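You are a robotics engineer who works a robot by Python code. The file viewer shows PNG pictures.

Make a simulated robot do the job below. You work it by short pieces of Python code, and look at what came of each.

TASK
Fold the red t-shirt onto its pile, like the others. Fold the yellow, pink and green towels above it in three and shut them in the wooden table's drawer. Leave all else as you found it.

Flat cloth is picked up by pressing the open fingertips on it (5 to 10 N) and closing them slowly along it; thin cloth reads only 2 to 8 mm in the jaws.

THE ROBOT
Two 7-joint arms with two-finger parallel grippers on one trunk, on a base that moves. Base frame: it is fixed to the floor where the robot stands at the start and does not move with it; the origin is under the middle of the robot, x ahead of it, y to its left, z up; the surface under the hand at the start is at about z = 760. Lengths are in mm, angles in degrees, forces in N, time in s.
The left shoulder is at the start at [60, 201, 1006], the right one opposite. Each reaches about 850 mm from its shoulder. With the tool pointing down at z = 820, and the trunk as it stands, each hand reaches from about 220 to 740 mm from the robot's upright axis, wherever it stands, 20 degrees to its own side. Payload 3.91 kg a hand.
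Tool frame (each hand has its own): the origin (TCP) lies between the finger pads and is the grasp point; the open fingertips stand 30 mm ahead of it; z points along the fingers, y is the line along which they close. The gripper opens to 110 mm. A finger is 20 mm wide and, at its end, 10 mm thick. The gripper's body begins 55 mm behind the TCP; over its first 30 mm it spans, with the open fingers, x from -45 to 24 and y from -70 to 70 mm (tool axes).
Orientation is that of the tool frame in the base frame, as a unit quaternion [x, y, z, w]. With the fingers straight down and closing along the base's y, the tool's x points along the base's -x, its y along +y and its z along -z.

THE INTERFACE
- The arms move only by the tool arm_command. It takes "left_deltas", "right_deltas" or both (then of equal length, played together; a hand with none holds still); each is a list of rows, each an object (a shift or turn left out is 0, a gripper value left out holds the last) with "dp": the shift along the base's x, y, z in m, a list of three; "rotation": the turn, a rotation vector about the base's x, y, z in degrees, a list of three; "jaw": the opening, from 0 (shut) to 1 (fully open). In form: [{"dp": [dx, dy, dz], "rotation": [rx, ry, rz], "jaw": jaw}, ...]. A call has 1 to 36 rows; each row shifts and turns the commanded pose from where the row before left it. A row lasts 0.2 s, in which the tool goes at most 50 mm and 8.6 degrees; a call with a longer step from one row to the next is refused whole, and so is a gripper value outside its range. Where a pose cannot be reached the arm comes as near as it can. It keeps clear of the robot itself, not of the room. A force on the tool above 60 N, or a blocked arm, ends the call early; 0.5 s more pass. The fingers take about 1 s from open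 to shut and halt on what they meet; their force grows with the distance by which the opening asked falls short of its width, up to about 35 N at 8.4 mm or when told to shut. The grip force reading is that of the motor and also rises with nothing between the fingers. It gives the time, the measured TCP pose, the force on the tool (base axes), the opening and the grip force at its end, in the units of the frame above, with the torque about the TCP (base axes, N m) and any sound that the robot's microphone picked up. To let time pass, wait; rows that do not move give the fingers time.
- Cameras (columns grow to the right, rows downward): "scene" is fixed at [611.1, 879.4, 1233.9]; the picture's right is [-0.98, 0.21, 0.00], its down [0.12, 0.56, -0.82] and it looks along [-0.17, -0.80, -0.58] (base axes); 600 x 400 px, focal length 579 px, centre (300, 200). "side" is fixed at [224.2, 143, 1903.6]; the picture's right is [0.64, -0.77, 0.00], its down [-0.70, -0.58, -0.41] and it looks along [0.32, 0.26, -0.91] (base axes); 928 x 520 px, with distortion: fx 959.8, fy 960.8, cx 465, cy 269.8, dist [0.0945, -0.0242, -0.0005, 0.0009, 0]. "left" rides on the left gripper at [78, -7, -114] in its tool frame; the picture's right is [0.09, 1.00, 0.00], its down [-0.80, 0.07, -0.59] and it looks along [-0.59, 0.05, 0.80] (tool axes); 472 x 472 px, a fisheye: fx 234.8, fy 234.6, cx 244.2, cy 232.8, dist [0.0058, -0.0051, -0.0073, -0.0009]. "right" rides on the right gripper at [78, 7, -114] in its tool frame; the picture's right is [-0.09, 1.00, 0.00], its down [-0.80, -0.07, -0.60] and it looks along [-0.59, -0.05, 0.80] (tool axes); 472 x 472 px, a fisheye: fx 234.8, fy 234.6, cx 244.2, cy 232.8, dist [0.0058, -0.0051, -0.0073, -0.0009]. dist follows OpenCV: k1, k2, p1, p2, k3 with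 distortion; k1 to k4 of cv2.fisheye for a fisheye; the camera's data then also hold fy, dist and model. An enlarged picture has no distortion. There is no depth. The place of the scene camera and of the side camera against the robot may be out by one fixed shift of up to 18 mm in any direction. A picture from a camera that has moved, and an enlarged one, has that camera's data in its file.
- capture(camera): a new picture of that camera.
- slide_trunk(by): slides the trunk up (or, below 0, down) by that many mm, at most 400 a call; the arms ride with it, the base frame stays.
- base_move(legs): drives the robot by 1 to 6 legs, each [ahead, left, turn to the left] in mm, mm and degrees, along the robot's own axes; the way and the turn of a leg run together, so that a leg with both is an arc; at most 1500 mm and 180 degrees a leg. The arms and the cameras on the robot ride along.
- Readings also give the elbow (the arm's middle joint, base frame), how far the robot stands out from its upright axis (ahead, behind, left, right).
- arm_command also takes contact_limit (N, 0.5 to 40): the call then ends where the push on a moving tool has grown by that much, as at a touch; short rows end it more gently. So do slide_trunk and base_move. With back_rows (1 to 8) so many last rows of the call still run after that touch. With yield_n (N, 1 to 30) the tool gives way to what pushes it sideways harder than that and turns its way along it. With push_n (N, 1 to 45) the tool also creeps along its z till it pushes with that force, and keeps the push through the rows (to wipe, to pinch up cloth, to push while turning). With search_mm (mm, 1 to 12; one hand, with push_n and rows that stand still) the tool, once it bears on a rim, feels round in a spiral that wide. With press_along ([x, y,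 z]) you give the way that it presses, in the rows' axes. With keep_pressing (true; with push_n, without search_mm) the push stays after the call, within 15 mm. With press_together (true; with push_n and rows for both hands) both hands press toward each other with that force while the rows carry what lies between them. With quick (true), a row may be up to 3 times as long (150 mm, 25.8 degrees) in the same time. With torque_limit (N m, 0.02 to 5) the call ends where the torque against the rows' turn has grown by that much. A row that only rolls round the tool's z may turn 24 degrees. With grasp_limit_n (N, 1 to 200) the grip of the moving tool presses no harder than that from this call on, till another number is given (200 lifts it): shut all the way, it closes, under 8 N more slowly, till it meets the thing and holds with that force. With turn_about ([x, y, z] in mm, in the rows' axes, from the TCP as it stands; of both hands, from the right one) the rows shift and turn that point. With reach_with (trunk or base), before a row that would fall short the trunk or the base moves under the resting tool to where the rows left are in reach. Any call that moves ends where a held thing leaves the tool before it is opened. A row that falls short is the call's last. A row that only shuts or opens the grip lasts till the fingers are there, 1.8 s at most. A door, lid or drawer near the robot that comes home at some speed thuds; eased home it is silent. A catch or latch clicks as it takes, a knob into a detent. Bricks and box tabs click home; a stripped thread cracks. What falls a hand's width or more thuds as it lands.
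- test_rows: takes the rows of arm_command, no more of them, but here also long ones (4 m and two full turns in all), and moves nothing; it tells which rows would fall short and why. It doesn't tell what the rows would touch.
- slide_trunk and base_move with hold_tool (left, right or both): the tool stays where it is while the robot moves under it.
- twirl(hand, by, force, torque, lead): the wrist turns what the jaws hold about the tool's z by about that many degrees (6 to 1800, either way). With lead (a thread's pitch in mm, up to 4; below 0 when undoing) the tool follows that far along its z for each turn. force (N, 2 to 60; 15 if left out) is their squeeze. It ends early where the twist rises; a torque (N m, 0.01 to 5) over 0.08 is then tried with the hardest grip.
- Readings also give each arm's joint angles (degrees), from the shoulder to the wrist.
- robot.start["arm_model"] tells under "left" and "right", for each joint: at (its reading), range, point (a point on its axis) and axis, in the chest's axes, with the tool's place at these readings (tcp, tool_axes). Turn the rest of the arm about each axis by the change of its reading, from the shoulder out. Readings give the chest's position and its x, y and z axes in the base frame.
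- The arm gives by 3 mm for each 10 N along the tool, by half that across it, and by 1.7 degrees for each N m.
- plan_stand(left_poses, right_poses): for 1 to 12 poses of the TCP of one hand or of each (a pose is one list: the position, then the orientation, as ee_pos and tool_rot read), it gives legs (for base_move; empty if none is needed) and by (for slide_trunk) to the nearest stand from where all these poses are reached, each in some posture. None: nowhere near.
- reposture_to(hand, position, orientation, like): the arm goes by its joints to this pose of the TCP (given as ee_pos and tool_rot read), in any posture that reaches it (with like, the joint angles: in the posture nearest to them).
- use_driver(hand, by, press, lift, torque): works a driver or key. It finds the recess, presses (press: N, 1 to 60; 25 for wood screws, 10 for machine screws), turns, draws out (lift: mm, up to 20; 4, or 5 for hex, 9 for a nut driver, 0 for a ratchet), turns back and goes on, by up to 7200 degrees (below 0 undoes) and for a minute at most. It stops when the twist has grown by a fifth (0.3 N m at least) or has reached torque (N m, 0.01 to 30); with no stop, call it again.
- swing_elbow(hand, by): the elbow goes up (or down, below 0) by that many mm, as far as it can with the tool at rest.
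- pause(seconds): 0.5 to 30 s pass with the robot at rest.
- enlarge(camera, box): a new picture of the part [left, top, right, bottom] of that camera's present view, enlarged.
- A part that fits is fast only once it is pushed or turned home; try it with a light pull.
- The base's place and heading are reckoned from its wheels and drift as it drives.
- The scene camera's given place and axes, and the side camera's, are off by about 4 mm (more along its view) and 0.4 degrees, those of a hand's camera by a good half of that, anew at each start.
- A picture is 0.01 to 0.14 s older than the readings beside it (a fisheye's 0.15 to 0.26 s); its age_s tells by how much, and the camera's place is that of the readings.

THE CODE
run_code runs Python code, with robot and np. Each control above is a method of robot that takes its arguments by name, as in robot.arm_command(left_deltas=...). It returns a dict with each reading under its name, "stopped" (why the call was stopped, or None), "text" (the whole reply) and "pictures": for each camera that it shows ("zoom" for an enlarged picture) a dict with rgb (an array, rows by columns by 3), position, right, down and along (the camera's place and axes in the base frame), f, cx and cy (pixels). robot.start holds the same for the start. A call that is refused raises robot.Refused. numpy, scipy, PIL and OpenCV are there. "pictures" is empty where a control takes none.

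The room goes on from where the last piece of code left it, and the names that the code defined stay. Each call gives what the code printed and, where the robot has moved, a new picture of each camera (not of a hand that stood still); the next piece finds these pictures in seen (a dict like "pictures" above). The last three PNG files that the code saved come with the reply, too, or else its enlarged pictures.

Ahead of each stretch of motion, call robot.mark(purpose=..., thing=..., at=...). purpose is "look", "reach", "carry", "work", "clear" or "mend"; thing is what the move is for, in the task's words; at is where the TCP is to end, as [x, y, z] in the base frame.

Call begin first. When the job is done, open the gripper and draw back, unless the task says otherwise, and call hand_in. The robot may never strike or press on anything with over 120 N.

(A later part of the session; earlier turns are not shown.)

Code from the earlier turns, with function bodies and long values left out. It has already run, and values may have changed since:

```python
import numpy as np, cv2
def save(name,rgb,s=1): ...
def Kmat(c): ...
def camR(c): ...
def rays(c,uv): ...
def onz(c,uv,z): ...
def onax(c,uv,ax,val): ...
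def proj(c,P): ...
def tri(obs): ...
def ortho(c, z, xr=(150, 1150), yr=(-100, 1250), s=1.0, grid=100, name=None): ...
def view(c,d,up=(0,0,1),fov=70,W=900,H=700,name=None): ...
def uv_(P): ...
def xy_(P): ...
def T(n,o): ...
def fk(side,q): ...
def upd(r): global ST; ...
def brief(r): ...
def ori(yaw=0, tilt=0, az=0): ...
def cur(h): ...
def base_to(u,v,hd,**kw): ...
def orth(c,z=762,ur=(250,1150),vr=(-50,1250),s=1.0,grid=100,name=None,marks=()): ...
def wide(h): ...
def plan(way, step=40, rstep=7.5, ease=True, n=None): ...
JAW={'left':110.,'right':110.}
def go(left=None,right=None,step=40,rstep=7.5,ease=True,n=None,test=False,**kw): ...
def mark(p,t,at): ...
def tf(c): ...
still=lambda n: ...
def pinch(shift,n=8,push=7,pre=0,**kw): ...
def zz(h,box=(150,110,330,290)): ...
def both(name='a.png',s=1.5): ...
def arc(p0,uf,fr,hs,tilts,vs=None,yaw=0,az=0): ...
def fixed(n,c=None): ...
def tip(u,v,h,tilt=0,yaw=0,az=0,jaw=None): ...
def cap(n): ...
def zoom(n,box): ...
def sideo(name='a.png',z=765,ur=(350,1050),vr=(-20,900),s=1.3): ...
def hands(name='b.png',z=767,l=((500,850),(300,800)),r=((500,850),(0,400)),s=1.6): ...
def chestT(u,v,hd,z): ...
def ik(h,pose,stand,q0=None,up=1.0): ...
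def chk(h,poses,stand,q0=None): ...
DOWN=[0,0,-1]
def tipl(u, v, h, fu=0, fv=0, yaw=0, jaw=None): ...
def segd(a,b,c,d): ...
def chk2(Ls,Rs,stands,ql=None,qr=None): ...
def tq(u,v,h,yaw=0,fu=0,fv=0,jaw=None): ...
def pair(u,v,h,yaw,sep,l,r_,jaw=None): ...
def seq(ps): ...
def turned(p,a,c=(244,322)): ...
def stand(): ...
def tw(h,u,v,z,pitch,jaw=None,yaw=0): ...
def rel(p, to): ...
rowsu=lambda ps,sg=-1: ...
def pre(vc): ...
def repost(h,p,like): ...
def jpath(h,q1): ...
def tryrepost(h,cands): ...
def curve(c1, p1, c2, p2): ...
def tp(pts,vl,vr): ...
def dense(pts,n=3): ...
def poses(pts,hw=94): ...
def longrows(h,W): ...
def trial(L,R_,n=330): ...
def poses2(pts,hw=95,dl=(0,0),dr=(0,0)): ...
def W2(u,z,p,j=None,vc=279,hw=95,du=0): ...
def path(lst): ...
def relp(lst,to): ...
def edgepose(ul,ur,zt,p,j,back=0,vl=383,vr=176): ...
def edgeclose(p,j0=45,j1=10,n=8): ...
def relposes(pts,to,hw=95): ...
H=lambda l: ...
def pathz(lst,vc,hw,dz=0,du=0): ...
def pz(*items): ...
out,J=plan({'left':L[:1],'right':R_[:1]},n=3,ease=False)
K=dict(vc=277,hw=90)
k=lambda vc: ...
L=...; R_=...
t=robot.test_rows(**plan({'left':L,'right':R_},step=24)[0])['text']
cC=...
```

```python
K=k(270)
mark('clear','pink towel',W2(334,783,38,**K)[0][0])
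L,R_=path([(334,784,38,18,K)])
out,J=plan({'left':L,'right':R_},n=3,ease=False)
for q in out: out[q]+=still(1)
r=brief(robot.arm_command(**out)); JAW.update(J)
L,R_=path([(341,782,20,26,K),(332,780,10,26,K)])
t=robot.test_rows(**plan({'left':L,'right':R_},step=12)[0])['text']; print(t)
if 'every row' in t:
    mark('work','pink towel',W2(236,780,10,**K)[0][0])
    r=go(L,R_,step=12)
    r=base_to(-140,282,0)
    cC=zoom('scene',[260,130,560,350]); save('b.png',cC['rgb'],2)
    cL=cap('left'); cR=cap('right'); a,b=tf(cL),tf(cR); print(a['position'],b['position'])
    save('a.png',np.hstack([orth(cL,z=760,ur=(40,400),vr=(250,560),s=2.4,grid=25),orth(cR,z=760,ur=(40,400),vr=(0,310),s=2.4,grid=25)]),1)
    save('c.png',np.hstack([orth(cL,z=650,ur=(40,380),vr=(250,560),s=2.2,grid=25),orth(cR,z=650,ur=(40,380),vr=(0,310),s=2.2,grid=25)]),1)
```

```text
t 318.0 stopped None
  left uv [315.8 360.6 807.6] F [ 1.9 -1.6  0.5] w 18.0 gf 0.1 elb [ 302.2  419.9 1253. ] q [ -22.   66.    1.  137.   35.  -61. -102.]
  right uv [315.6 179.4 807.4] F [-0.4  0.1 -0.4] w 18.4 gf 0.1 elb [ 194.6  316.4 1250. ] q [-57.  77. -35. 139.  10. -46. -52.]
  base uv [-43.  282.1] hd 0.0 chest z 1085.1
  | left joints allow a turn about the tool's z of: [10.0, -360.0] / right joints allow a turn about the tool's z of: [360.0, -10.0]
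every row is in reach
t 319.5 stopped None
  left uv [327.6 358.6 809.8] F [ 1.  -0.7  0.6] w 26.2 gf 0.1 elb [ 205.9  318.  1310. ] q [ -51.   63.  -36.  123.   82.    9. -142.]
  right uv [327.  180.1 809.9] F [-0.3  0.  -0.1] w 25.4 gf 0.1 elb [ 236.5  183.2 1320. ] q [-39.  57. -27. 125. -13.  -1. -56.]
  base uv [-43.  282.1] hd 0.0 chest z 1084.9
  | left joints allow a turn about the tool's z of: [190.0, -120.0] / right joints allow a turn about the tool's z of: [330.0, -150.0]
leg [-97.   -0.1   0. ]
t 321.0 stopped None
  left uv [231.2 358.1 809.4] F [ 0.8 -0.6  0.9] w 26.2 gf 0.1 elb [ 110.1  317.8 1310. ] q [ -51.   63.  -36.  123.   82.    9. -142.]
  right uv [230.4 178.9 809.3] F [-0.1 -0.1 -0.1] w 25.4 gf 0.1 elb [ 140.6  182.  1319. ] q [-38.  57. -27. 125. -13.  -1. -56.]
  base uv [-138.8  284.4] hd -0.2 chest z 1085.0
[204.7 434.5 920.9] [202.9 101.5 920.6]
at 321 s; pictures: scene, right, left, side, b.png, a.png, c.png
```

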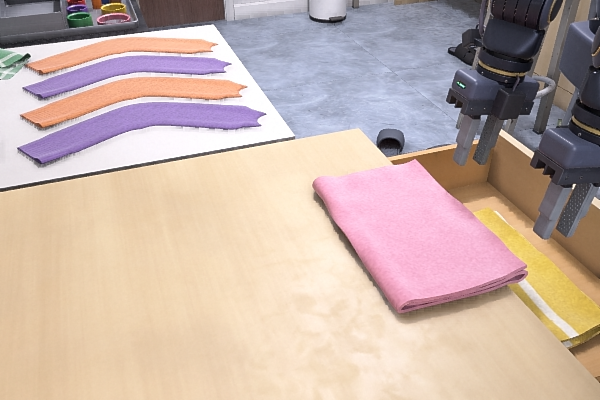

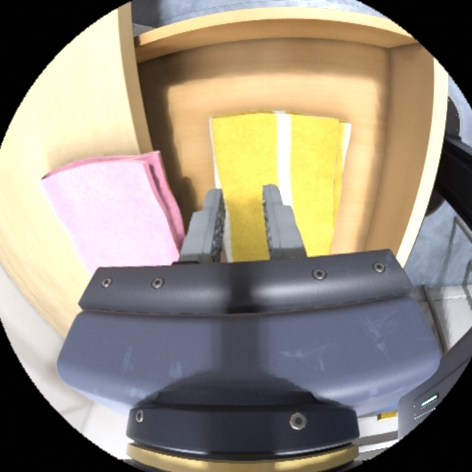

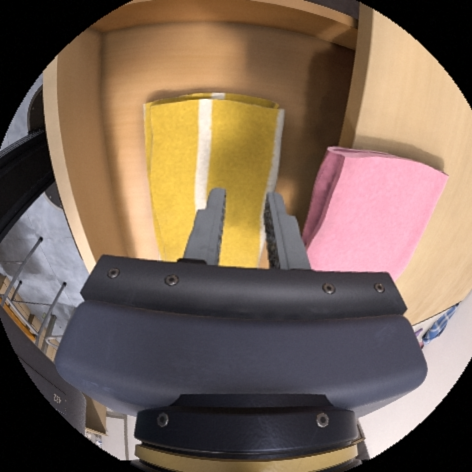

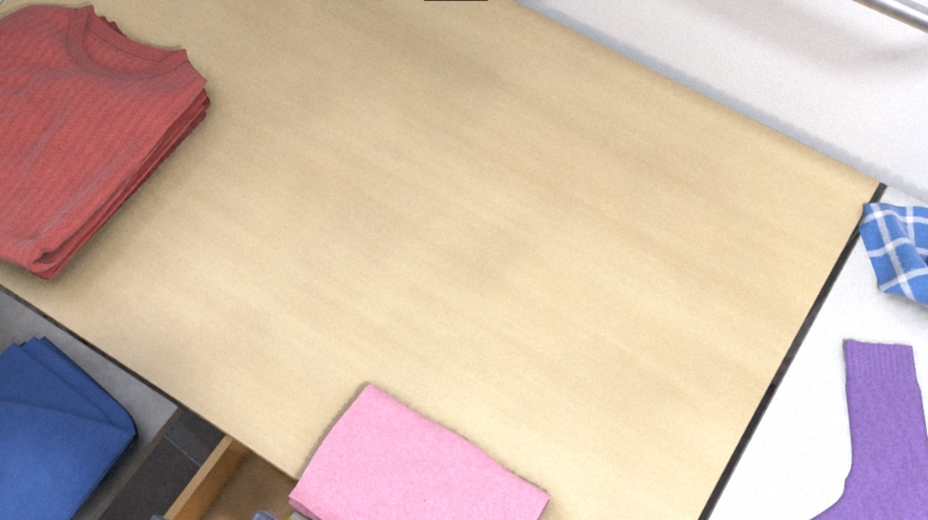

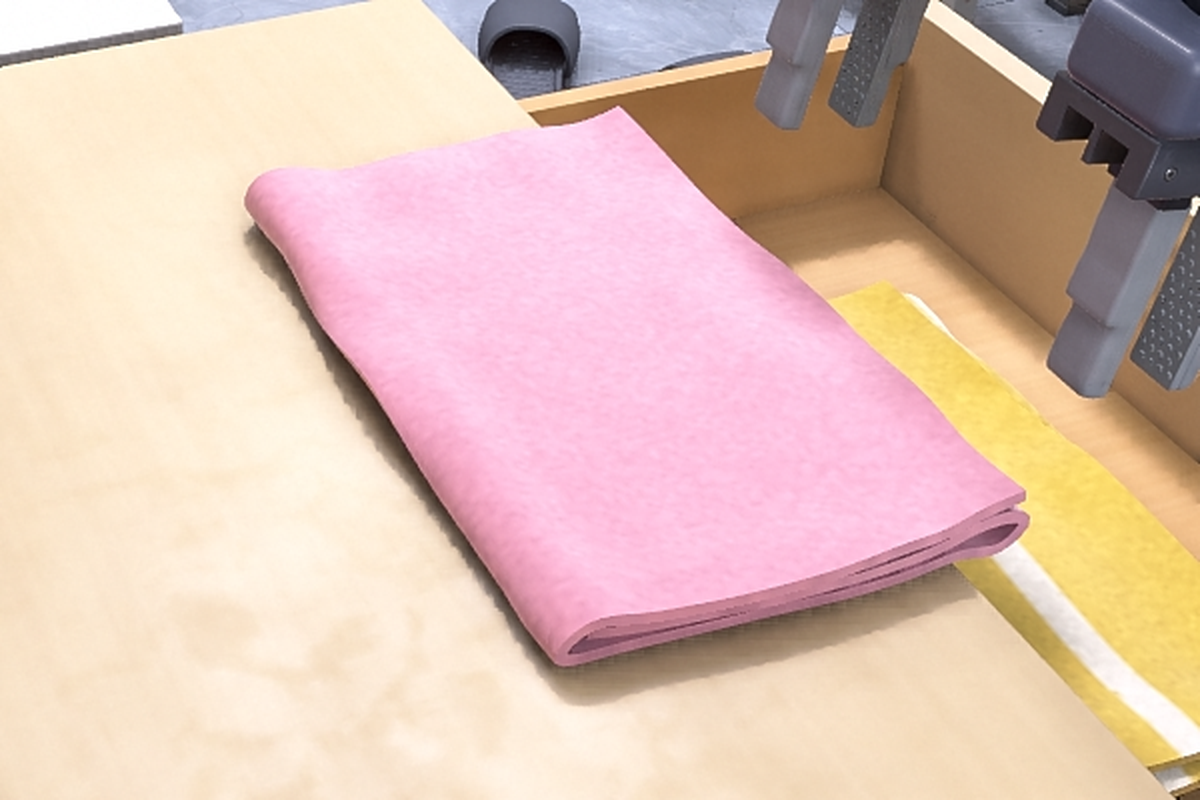

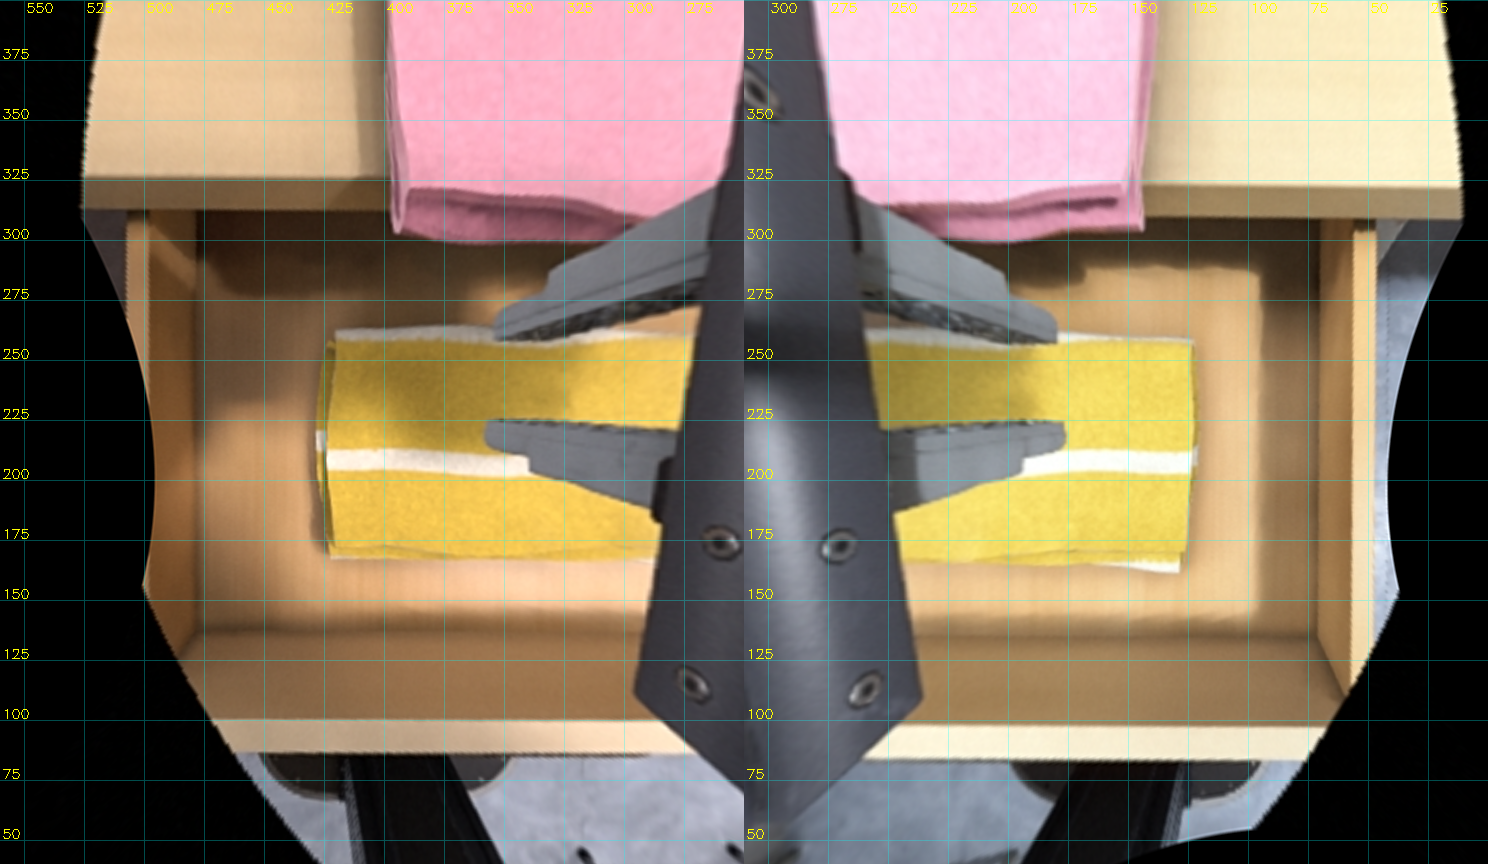

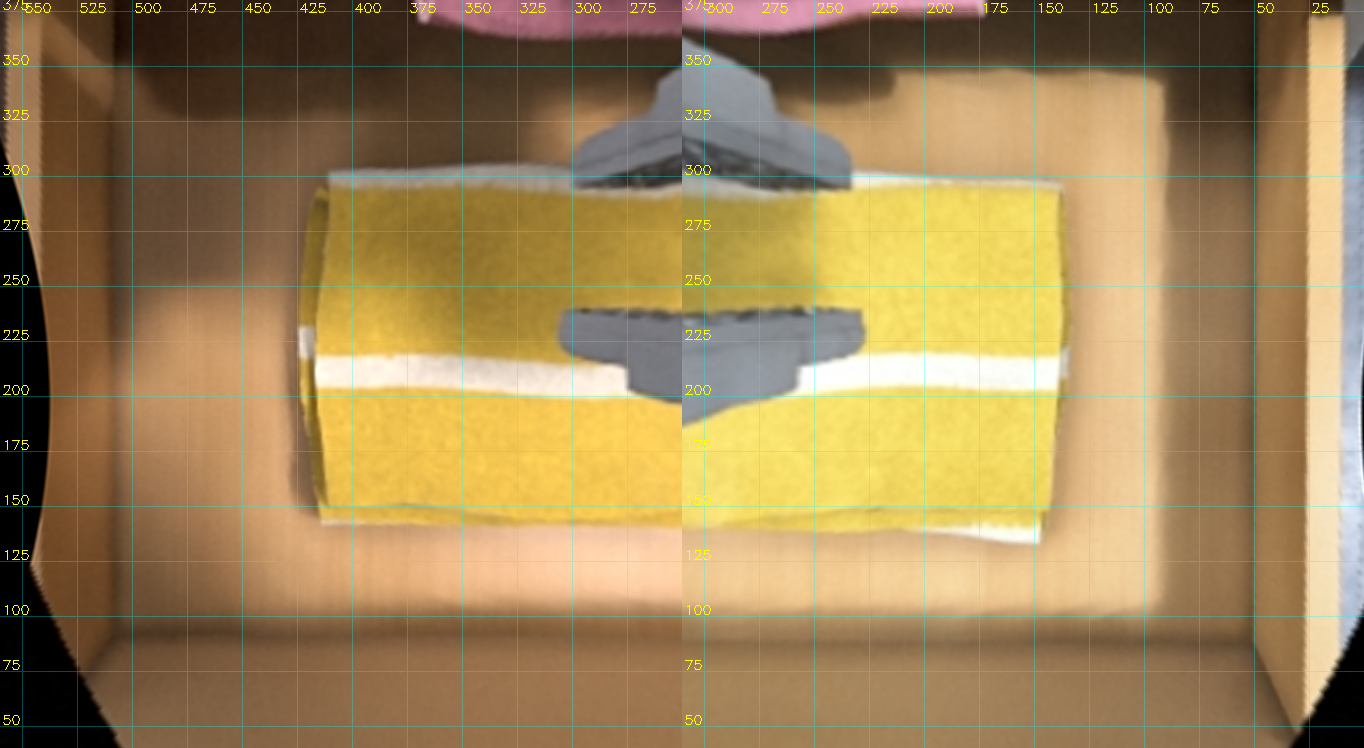

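```python
P=[edgepose(334.5,331.5,773.5,48,48,back=b_,vl=365,vr=176) for b_ in (34,8,0)]
L=[p[0] for p in P]; R_=[p[1] for p in P]
t=robot.test_rows(**plan({'left':L,'right':R_},step=16)[0])['text']; print(t)
if 'every row' in t:
    mark('reach','pink towel',L[-1][0])
    r=go(L,R_,step=16)
    save('c.png',np.hstack([zz('left')['rgb'],zz('right')['rgb']]),1.5)
    if max(np.linalg.norm(r[h+'_contact_force']) for h in('left','right'))<12:
        r=edgeclose(48,48,10)
    both('a.png',1.8)
    cC=zoom('scene',[420,200,600,340]); save('b.png',cC['rgb'],2)
```

```text
every row is in reach
t 323.3 stopped None
  left uv [295.7 365.9 775.8] F [ 1.4 -1.9  0.7] w 47.8 gf 0.9 elb [ 232.1  431.6 1204. ] q [ -16.   74.   -2.  124.   26.  -66. -103.]
  right uv [292.6 176.1 775.6] F [0.  0.3 0. ] w 47.4 gf 0.2 elb [ 125.6  329.  1185. ] q [-52.  88. -38. 126.  13. -52. -52.]
  base uv [-138.9  284.5] hd -0.2 chest z 1085.0
  | left joints allow a turn about the tool's z of: [0.0, -360.0] / right joints allow a turn about the tool's z of: [360.0, 0.0]
t 331.2 stopped None
  left uv [308.6 365.4 789.8] F [ 1.  -2.4  2.5] w 8.4 gf 17.4 elb [ 225.6  435.5 1222. ] q [ -17.   70.   -3.  124.   26.  -63. -105.]
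  right uv [305.7 176.1 789.8] F [-0.7  0.5  1.1] w 8.0 gf 14.5 elb [ 124.8  322.  1202. ] q [-52.  86. -40. 126.  11. -49. -52.]
  base uv [-138.9  284.5] hd -0.2 chest z 1085.0
  | left joints allow a turn about the tool's z of: [10.0, -360.0] / right joints allow a turn about the tool's z of: [360.0, -10.0]
at 331 s; pictures: scene, right, left, side, c.png, a.png, b.png
```

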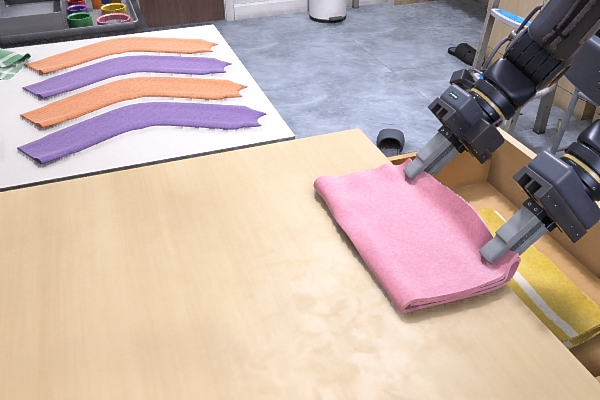

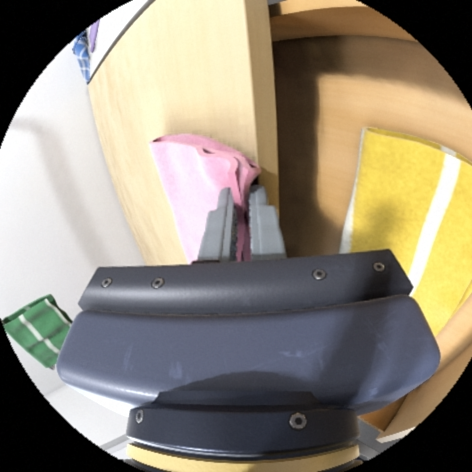

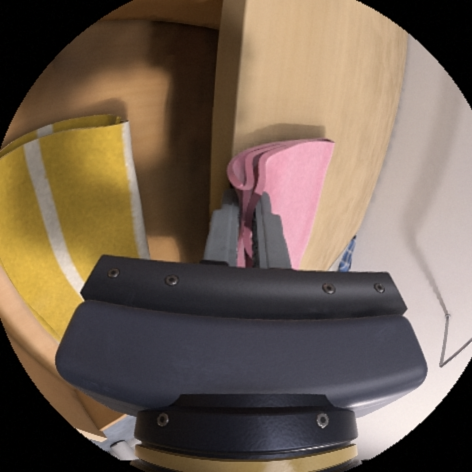

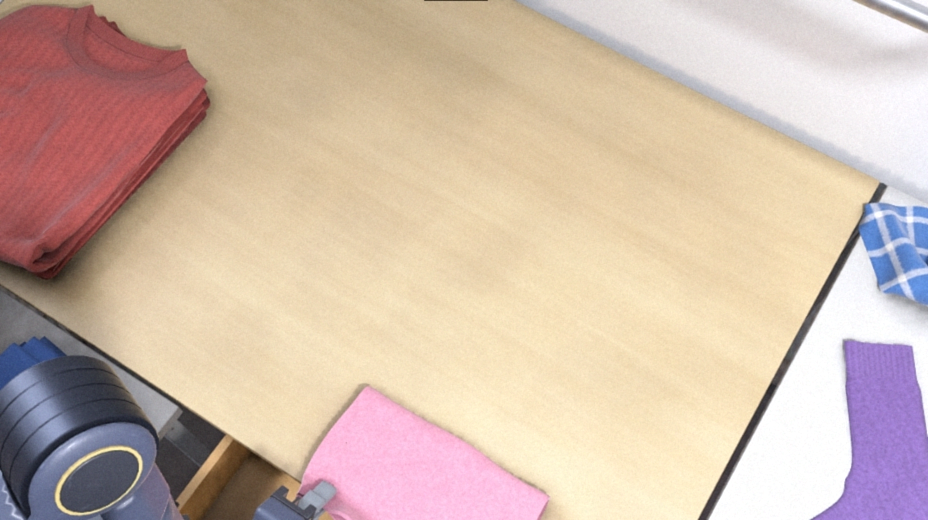

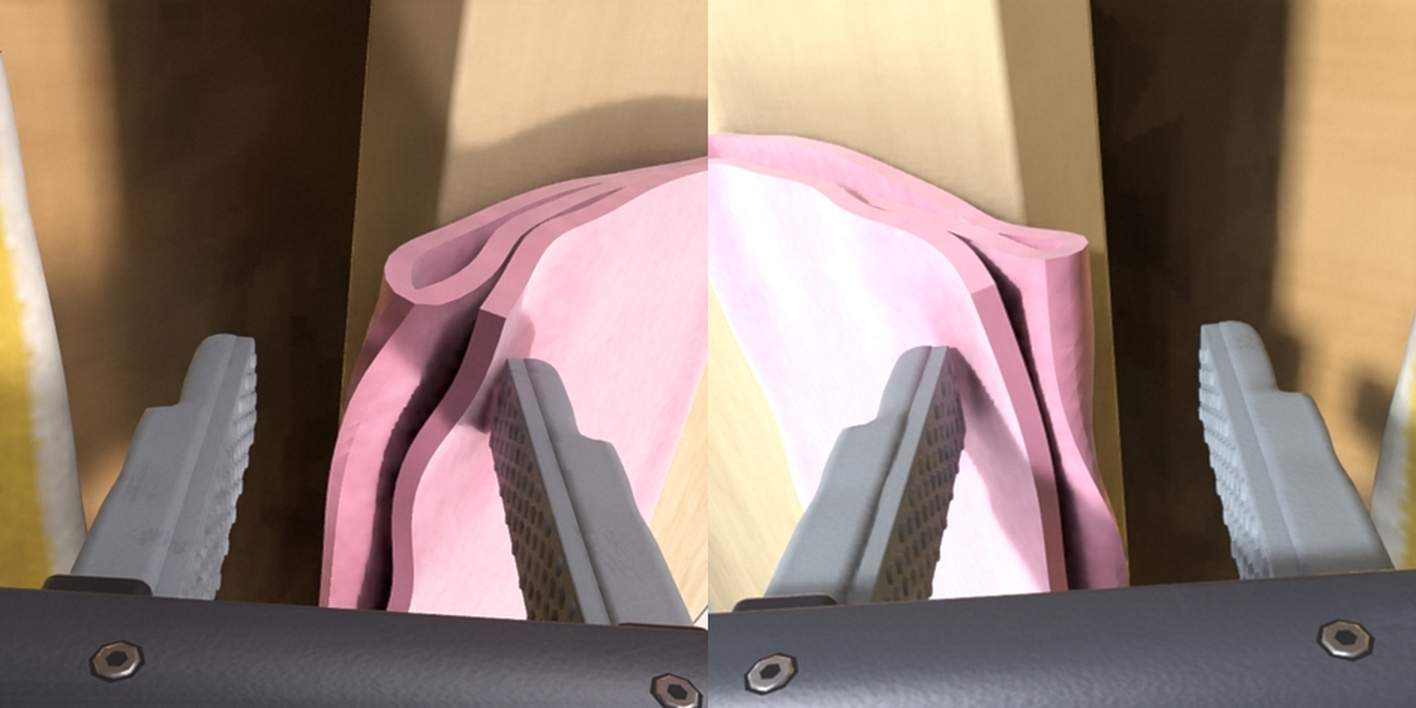

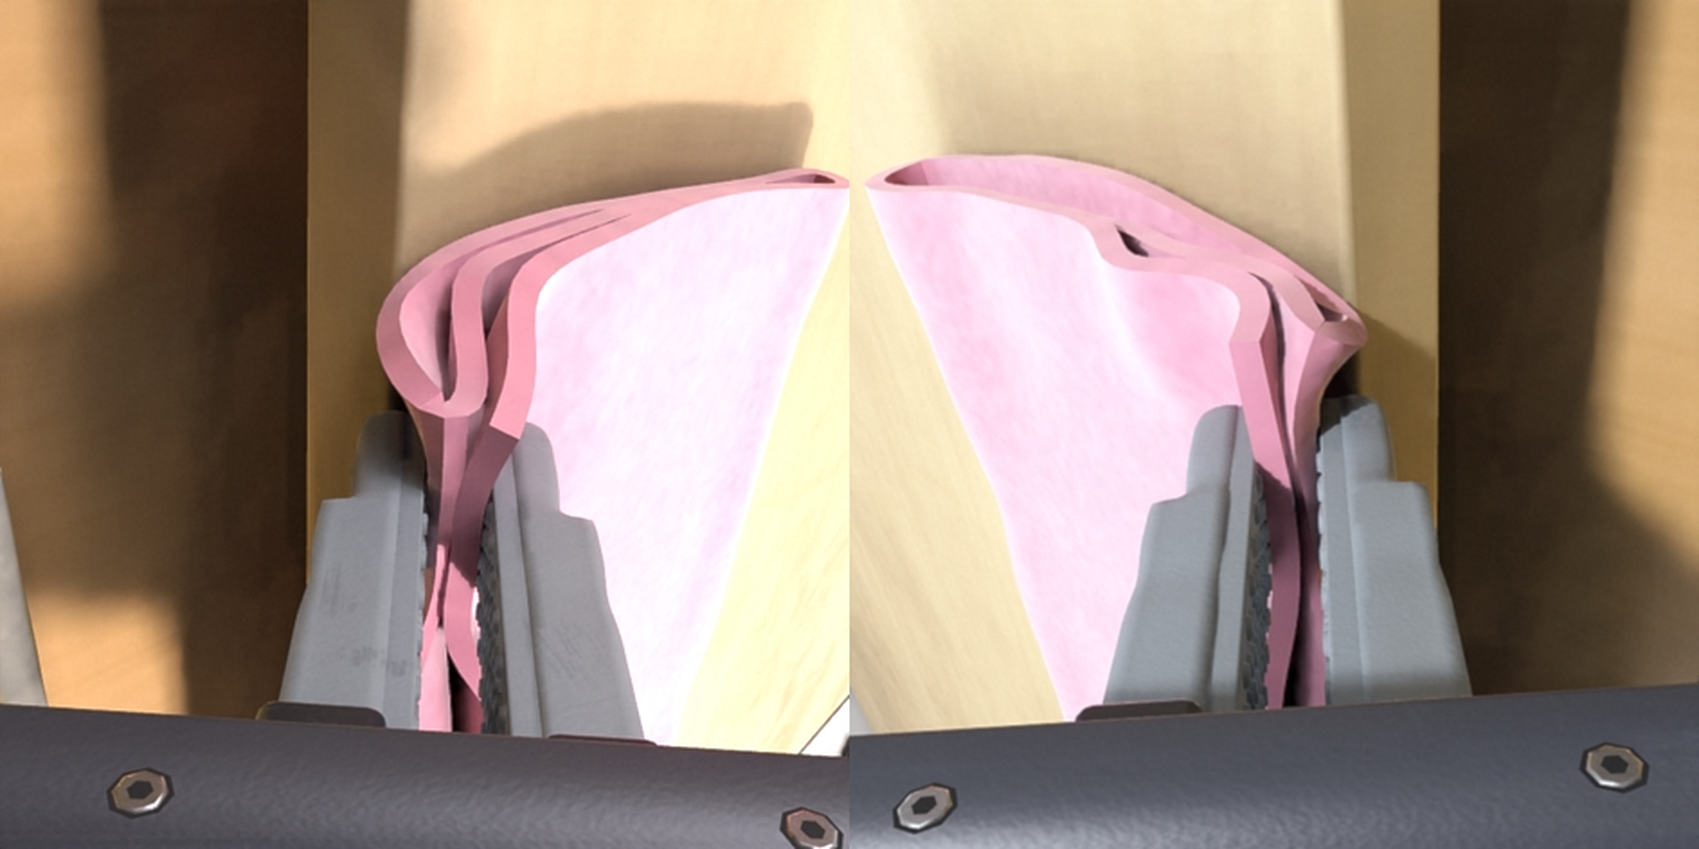

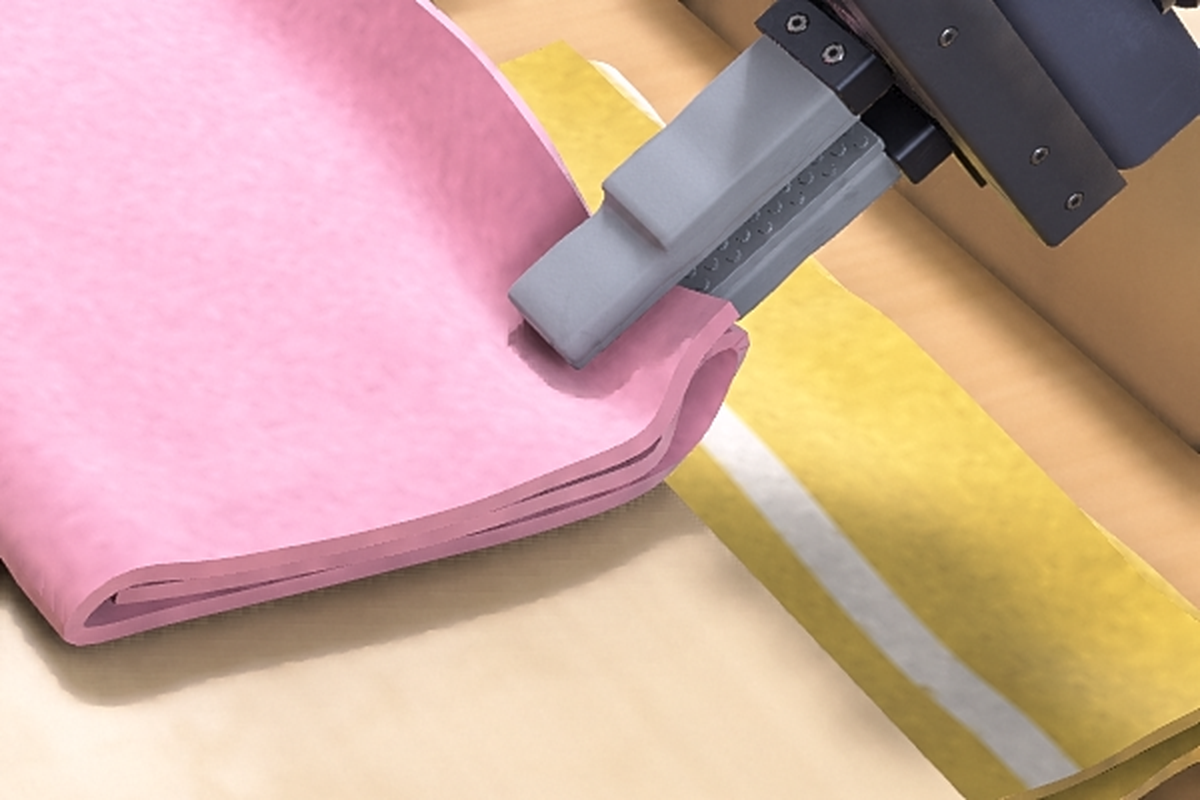

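```python
k=lambda vc,du=0:dict(vc=vc,hw=94.5,du=du)
L,R_=path([(333,793,46,None,k(270.5,3)),(337,848,35,None,k(272,3)),(320,902,20,None,k(276,3)),(294,890,14,None,k(280,3)),(290,808,14,None,k(281,3))])
t=robot.test_rows(**plan({'left':L,'right':R_},step=24)[0])['text']; print(t)
if 'every row' in t:
    mark('carry','pink towel',L[-1][0])
    r=go(L,R_,step=24)
    both('a.png',1.8)
    cC=zoom('scene',[340,110,600,340]); save('b.png',cC['rgb'],2)
```

```text
every row is in reach
t 334.5 stopped None
  left uv [284.7 375.1 837.4] F [ 1.  -1.   0.7] w 8.0 gf 16.7 elb [ 102.4  312.7 1314. ] q [ -52.   63.  -46.  118.   73.   16. -135.]
  right uv [281.7 186.3 837.3] F [ 0.1  0.5 -0.5] w 7.6 gf 13.1 elb [ 132.  170. 1333.] q [-38.  54. -28. 118. -12.   6. -59.]
  base uv [-138.9  284.5] hd -0.2 chest z 1085.9
  | left joints allow a turn about the tool's z of: [170.0, -60.0] / right joints allow a turn about the tool's z of: [100.0, -170.0]
at 335 s; pictures: scene, right, left, side, a.png, b.png
```

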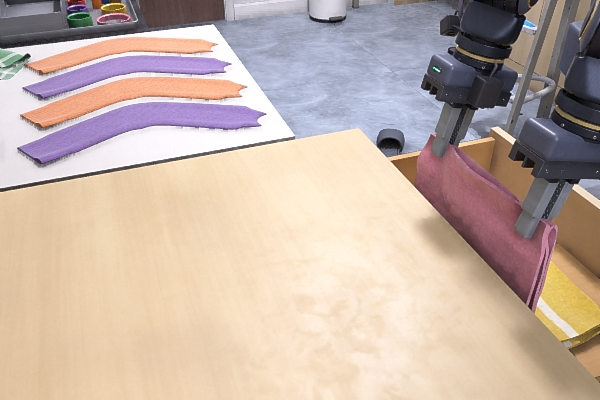

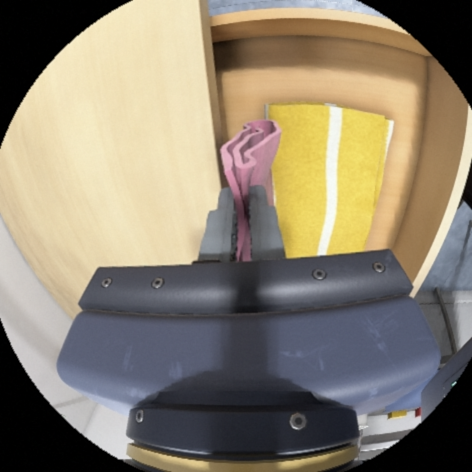

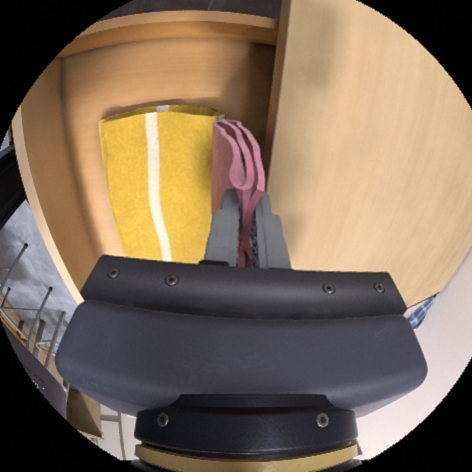

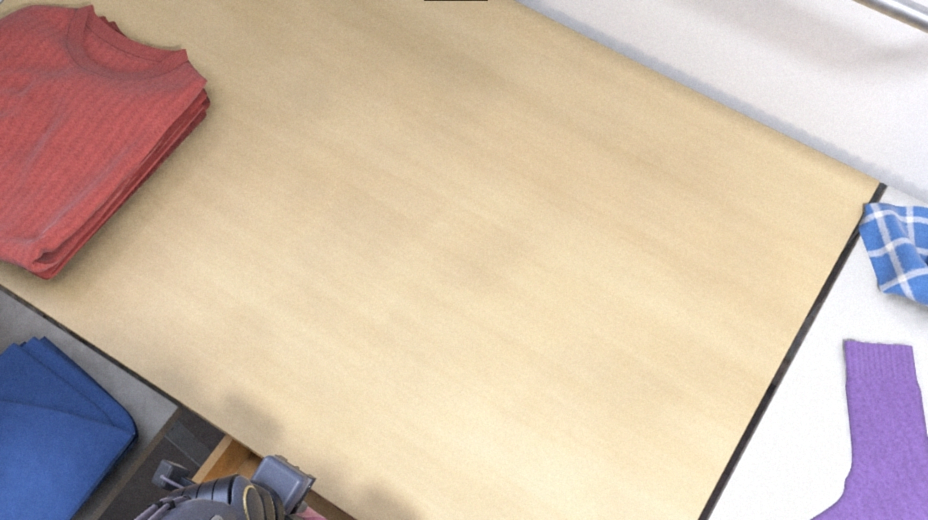

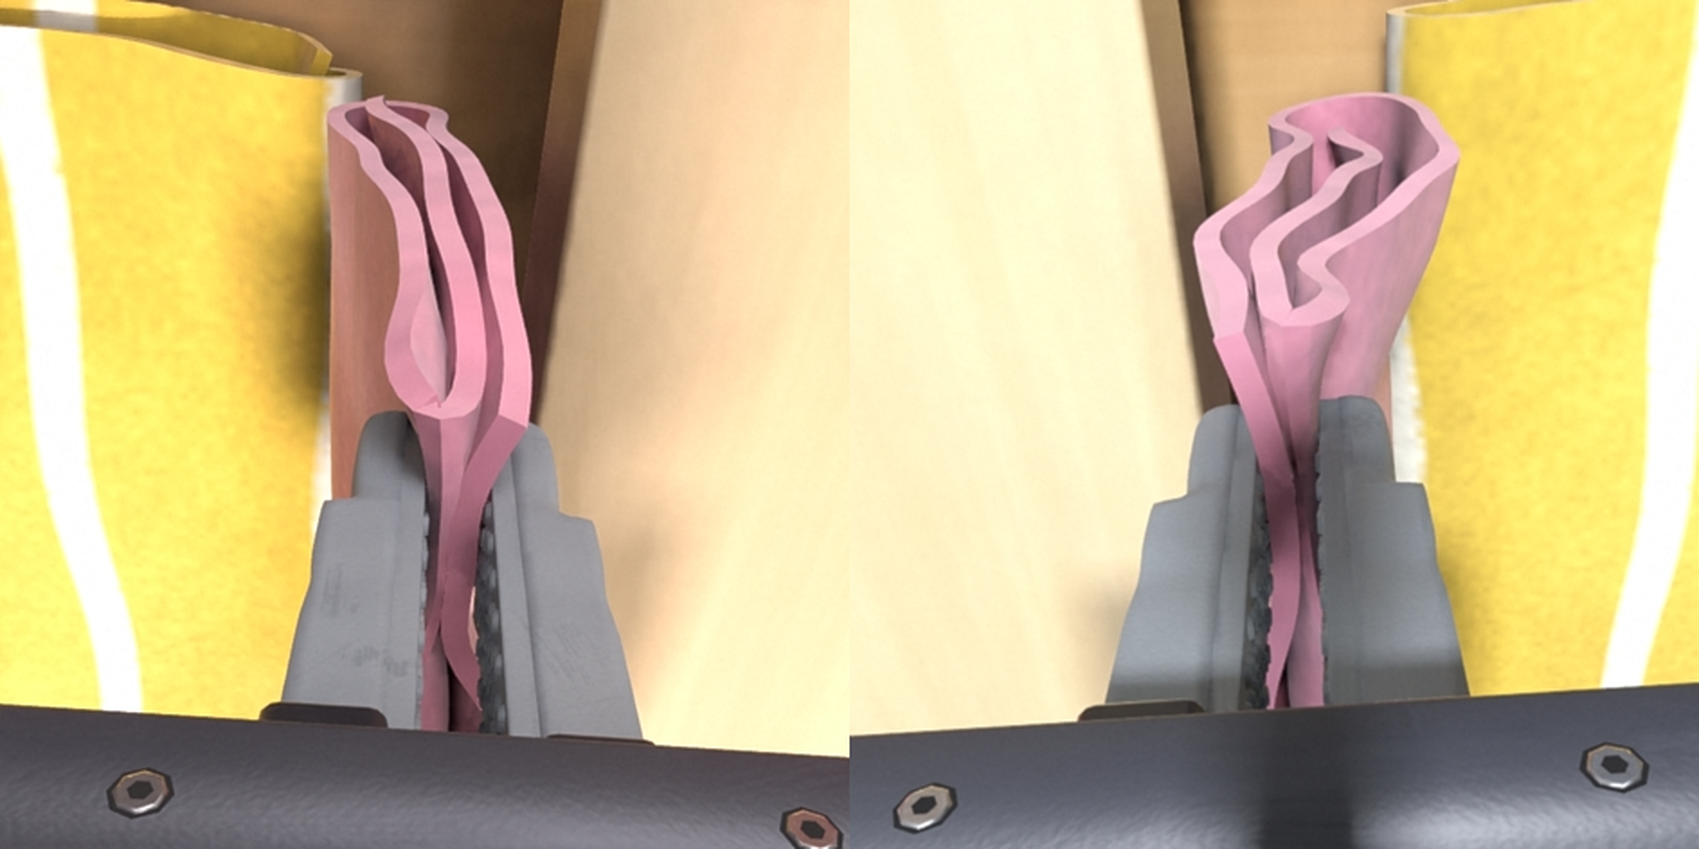

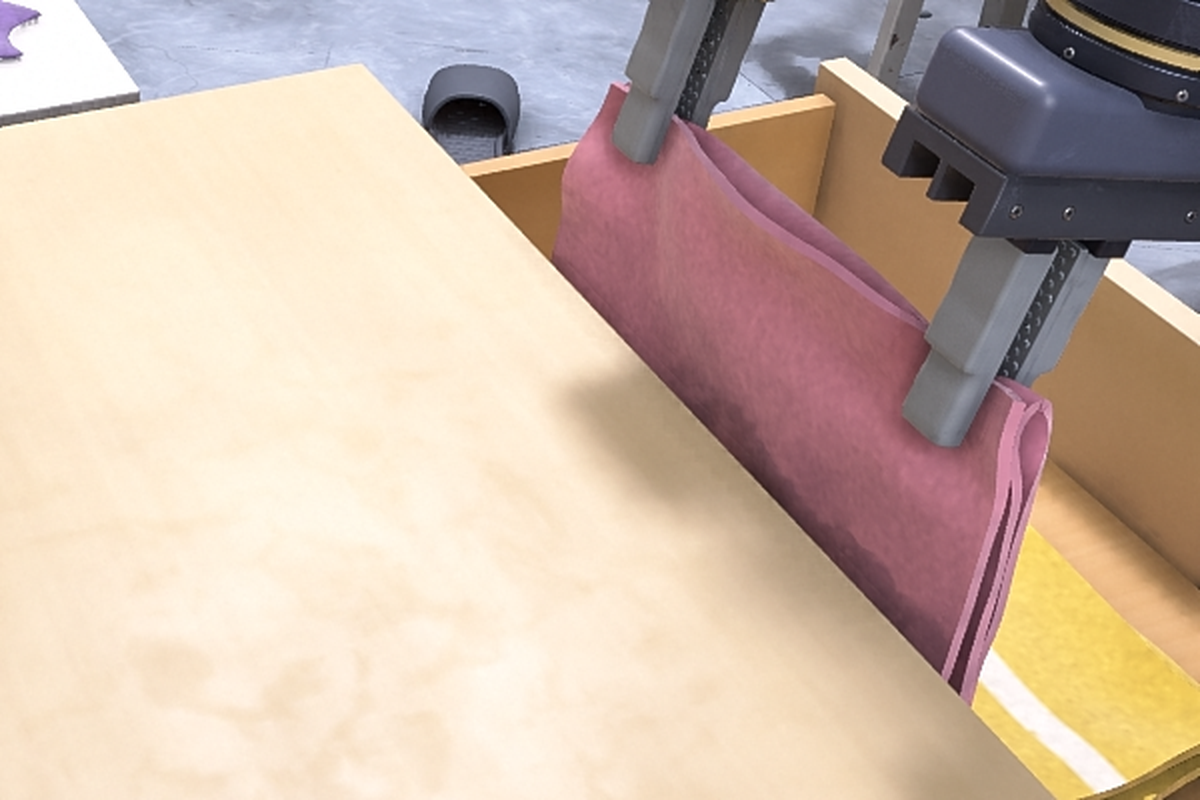

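```python
K=k(281,3)
L,R_=path([(283,795,15,None,K),(279,785,17,None,K),(263,768,19,None,K),(227,733,20,None,K),(189,692,13,None,K),(170,673,8,None,K)])
t=robot.test_rows(**plan({'left':L,'right':R_},step=18)[0])['text']; print(t)
if 'every row' in t:
    mark('carry','pink towel',L[-1][0])
    r=go(L,R_,step=18)
    both('a.png',1.8)
    hands('b.png',z=662,l=((70,400),(200,520)),r=((70,400),(40,360)),s=2.2)
```

```text
every row is in reach
t 339.8 stopped None
  left uv [167.6 376.  702.1] F [ 0.7 -0.6  0.7] w 8.0 gf 16.2 elb [ 242.4  465.6 1186. ] q [  -9.   75.    1.  125.   43.  -32. -121.]
  right uv [163.5 186.7 702.6] F [0.1 0.4 0.3] w 7.6 gf 13.0 elb [ 180.1  256.7 1206. ] q [-38.  81. -24. 126.  -6. -22. -53.]
  base uv [-138.9  284.5] hd -0.2 chest z 1084.4
  | left joints allow a turn about the tool's z of: [70.0, -360.0] / right joints allow a turn about the tool's z of: [360.0, -100.0]
at 340 s; pictures: scene, right, left, side, a.png, b.png
```

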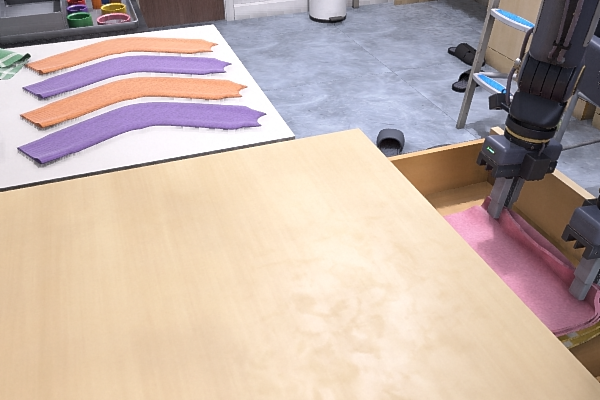

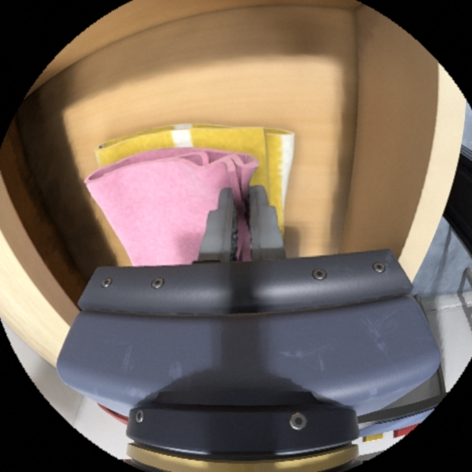

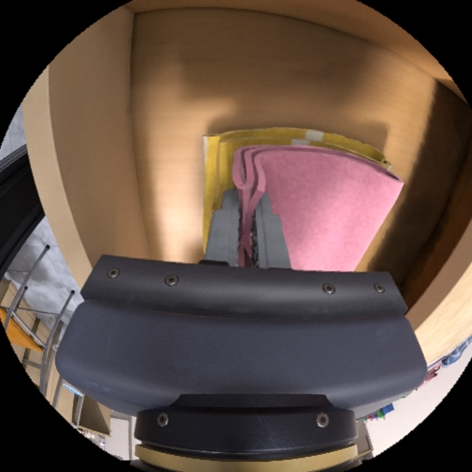

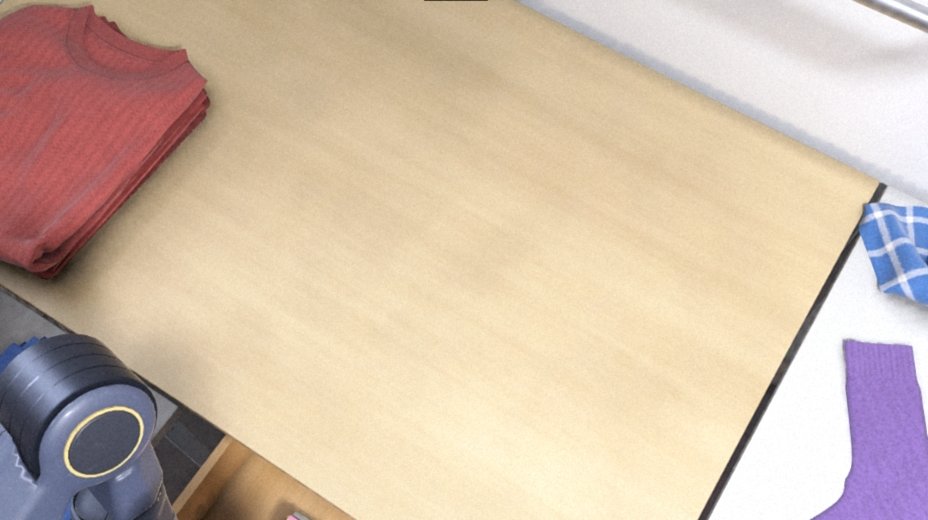

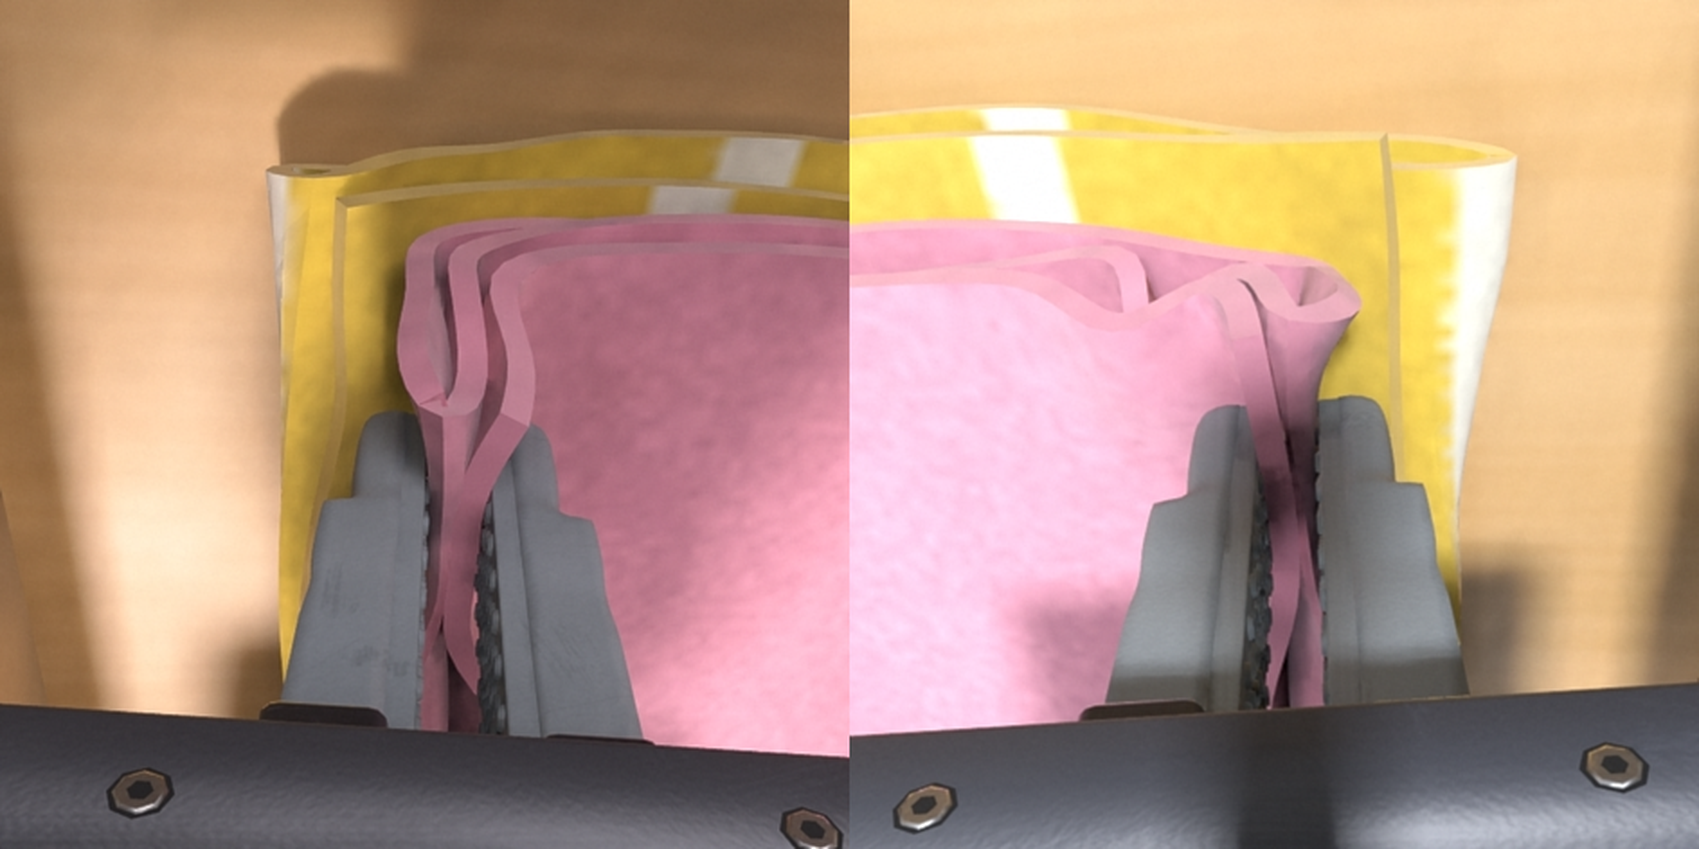

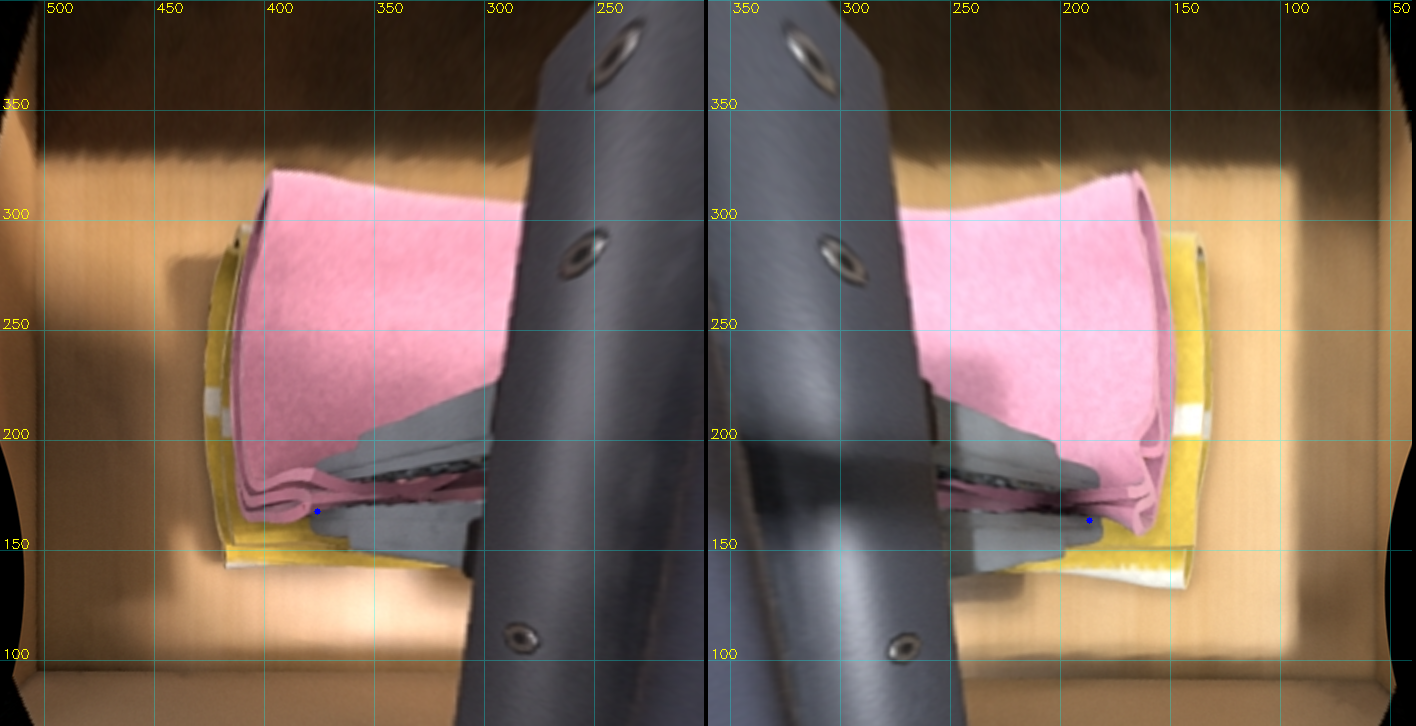

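```python
L,R_=path([(167,674,4,30,K)])
mark('clear','pink towel',W2(130,715,-6,**K)[0][0])
out,J=plan({'left':L,'right':R_},n=3,ease=False)
for q in out: out[q]+=still(1)
r=brief(robot.arm_command(**out)); JAW.update(J)
L,R_=path([(152,676,-7,30,K),(126,678,-12,30,K),(132,715,-6,30,K),(175,800,12,32,K)])
t=robot.test_rows(**plan({'left':L,'right':R_},step=20)[0])['text']; print(t)
if 'every row' in t:
    r=go(L,R_,step=20)
    hands('b.png',z=666,l=((70,400),(200,520)),r=((70,400),(40,360)),s=2.2)
    cC=zoom('scene',[400,150,600,400]); save('a.png',cC['rgb'],2)
```

```text
t 340.9 stopped None
  left uv [165.9 374.8 704. ] F [ 0.3 -0.3  0.5] w 30.0 gf 0.0 elb [ 236.3  449.2 1200. ] q [ -13.   73.   -2.  123.   50.  -25. -125.]
  right uv [163.6 186.2 704. ] F [ 0.   0.  -0.3] w 29.6 gf 0.1 elb [ 191.3  233.1 1214. ] q [-35.  78. -22. 124.  -9. -15. -53.]
  base uv [-138.9  284.5] hd -0.2 chest z 1084.4
  | left joints allow a turn about the tool's z of: [90.0, -360.0] / right joints allow a turn about the tool's z of: [360.0, -120.0]
every row is in reach
t 344.0 stopped None
  left uv [170.2 376.4 829.4] F [ 0.8 -0.8  0.5] w 33.0 gf 0.2 elb [ 147.5  448.2 1333. ] q [ -27.   49.   -6.  137.   64.  -21. -131.]
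  right uv [167.2 186.9 828.7] F [-0.2  0.2 -0.2] w 32.8 gf 0.2 elb [  95.7  217.8 1339. ] q [-51.  56. -30. 137.  -9.  -9. -51.]
  base uv [-138.9  284.5] hd -0.2 chest z 1085.3
  | left joints allow a turn about the tool's z of: [110.0, -330.0] / right joints allow a turn about the tool's z of: [320.0, -190.0]
at 344 s; pictures: scene, right, left, side, b.png, a.png
```

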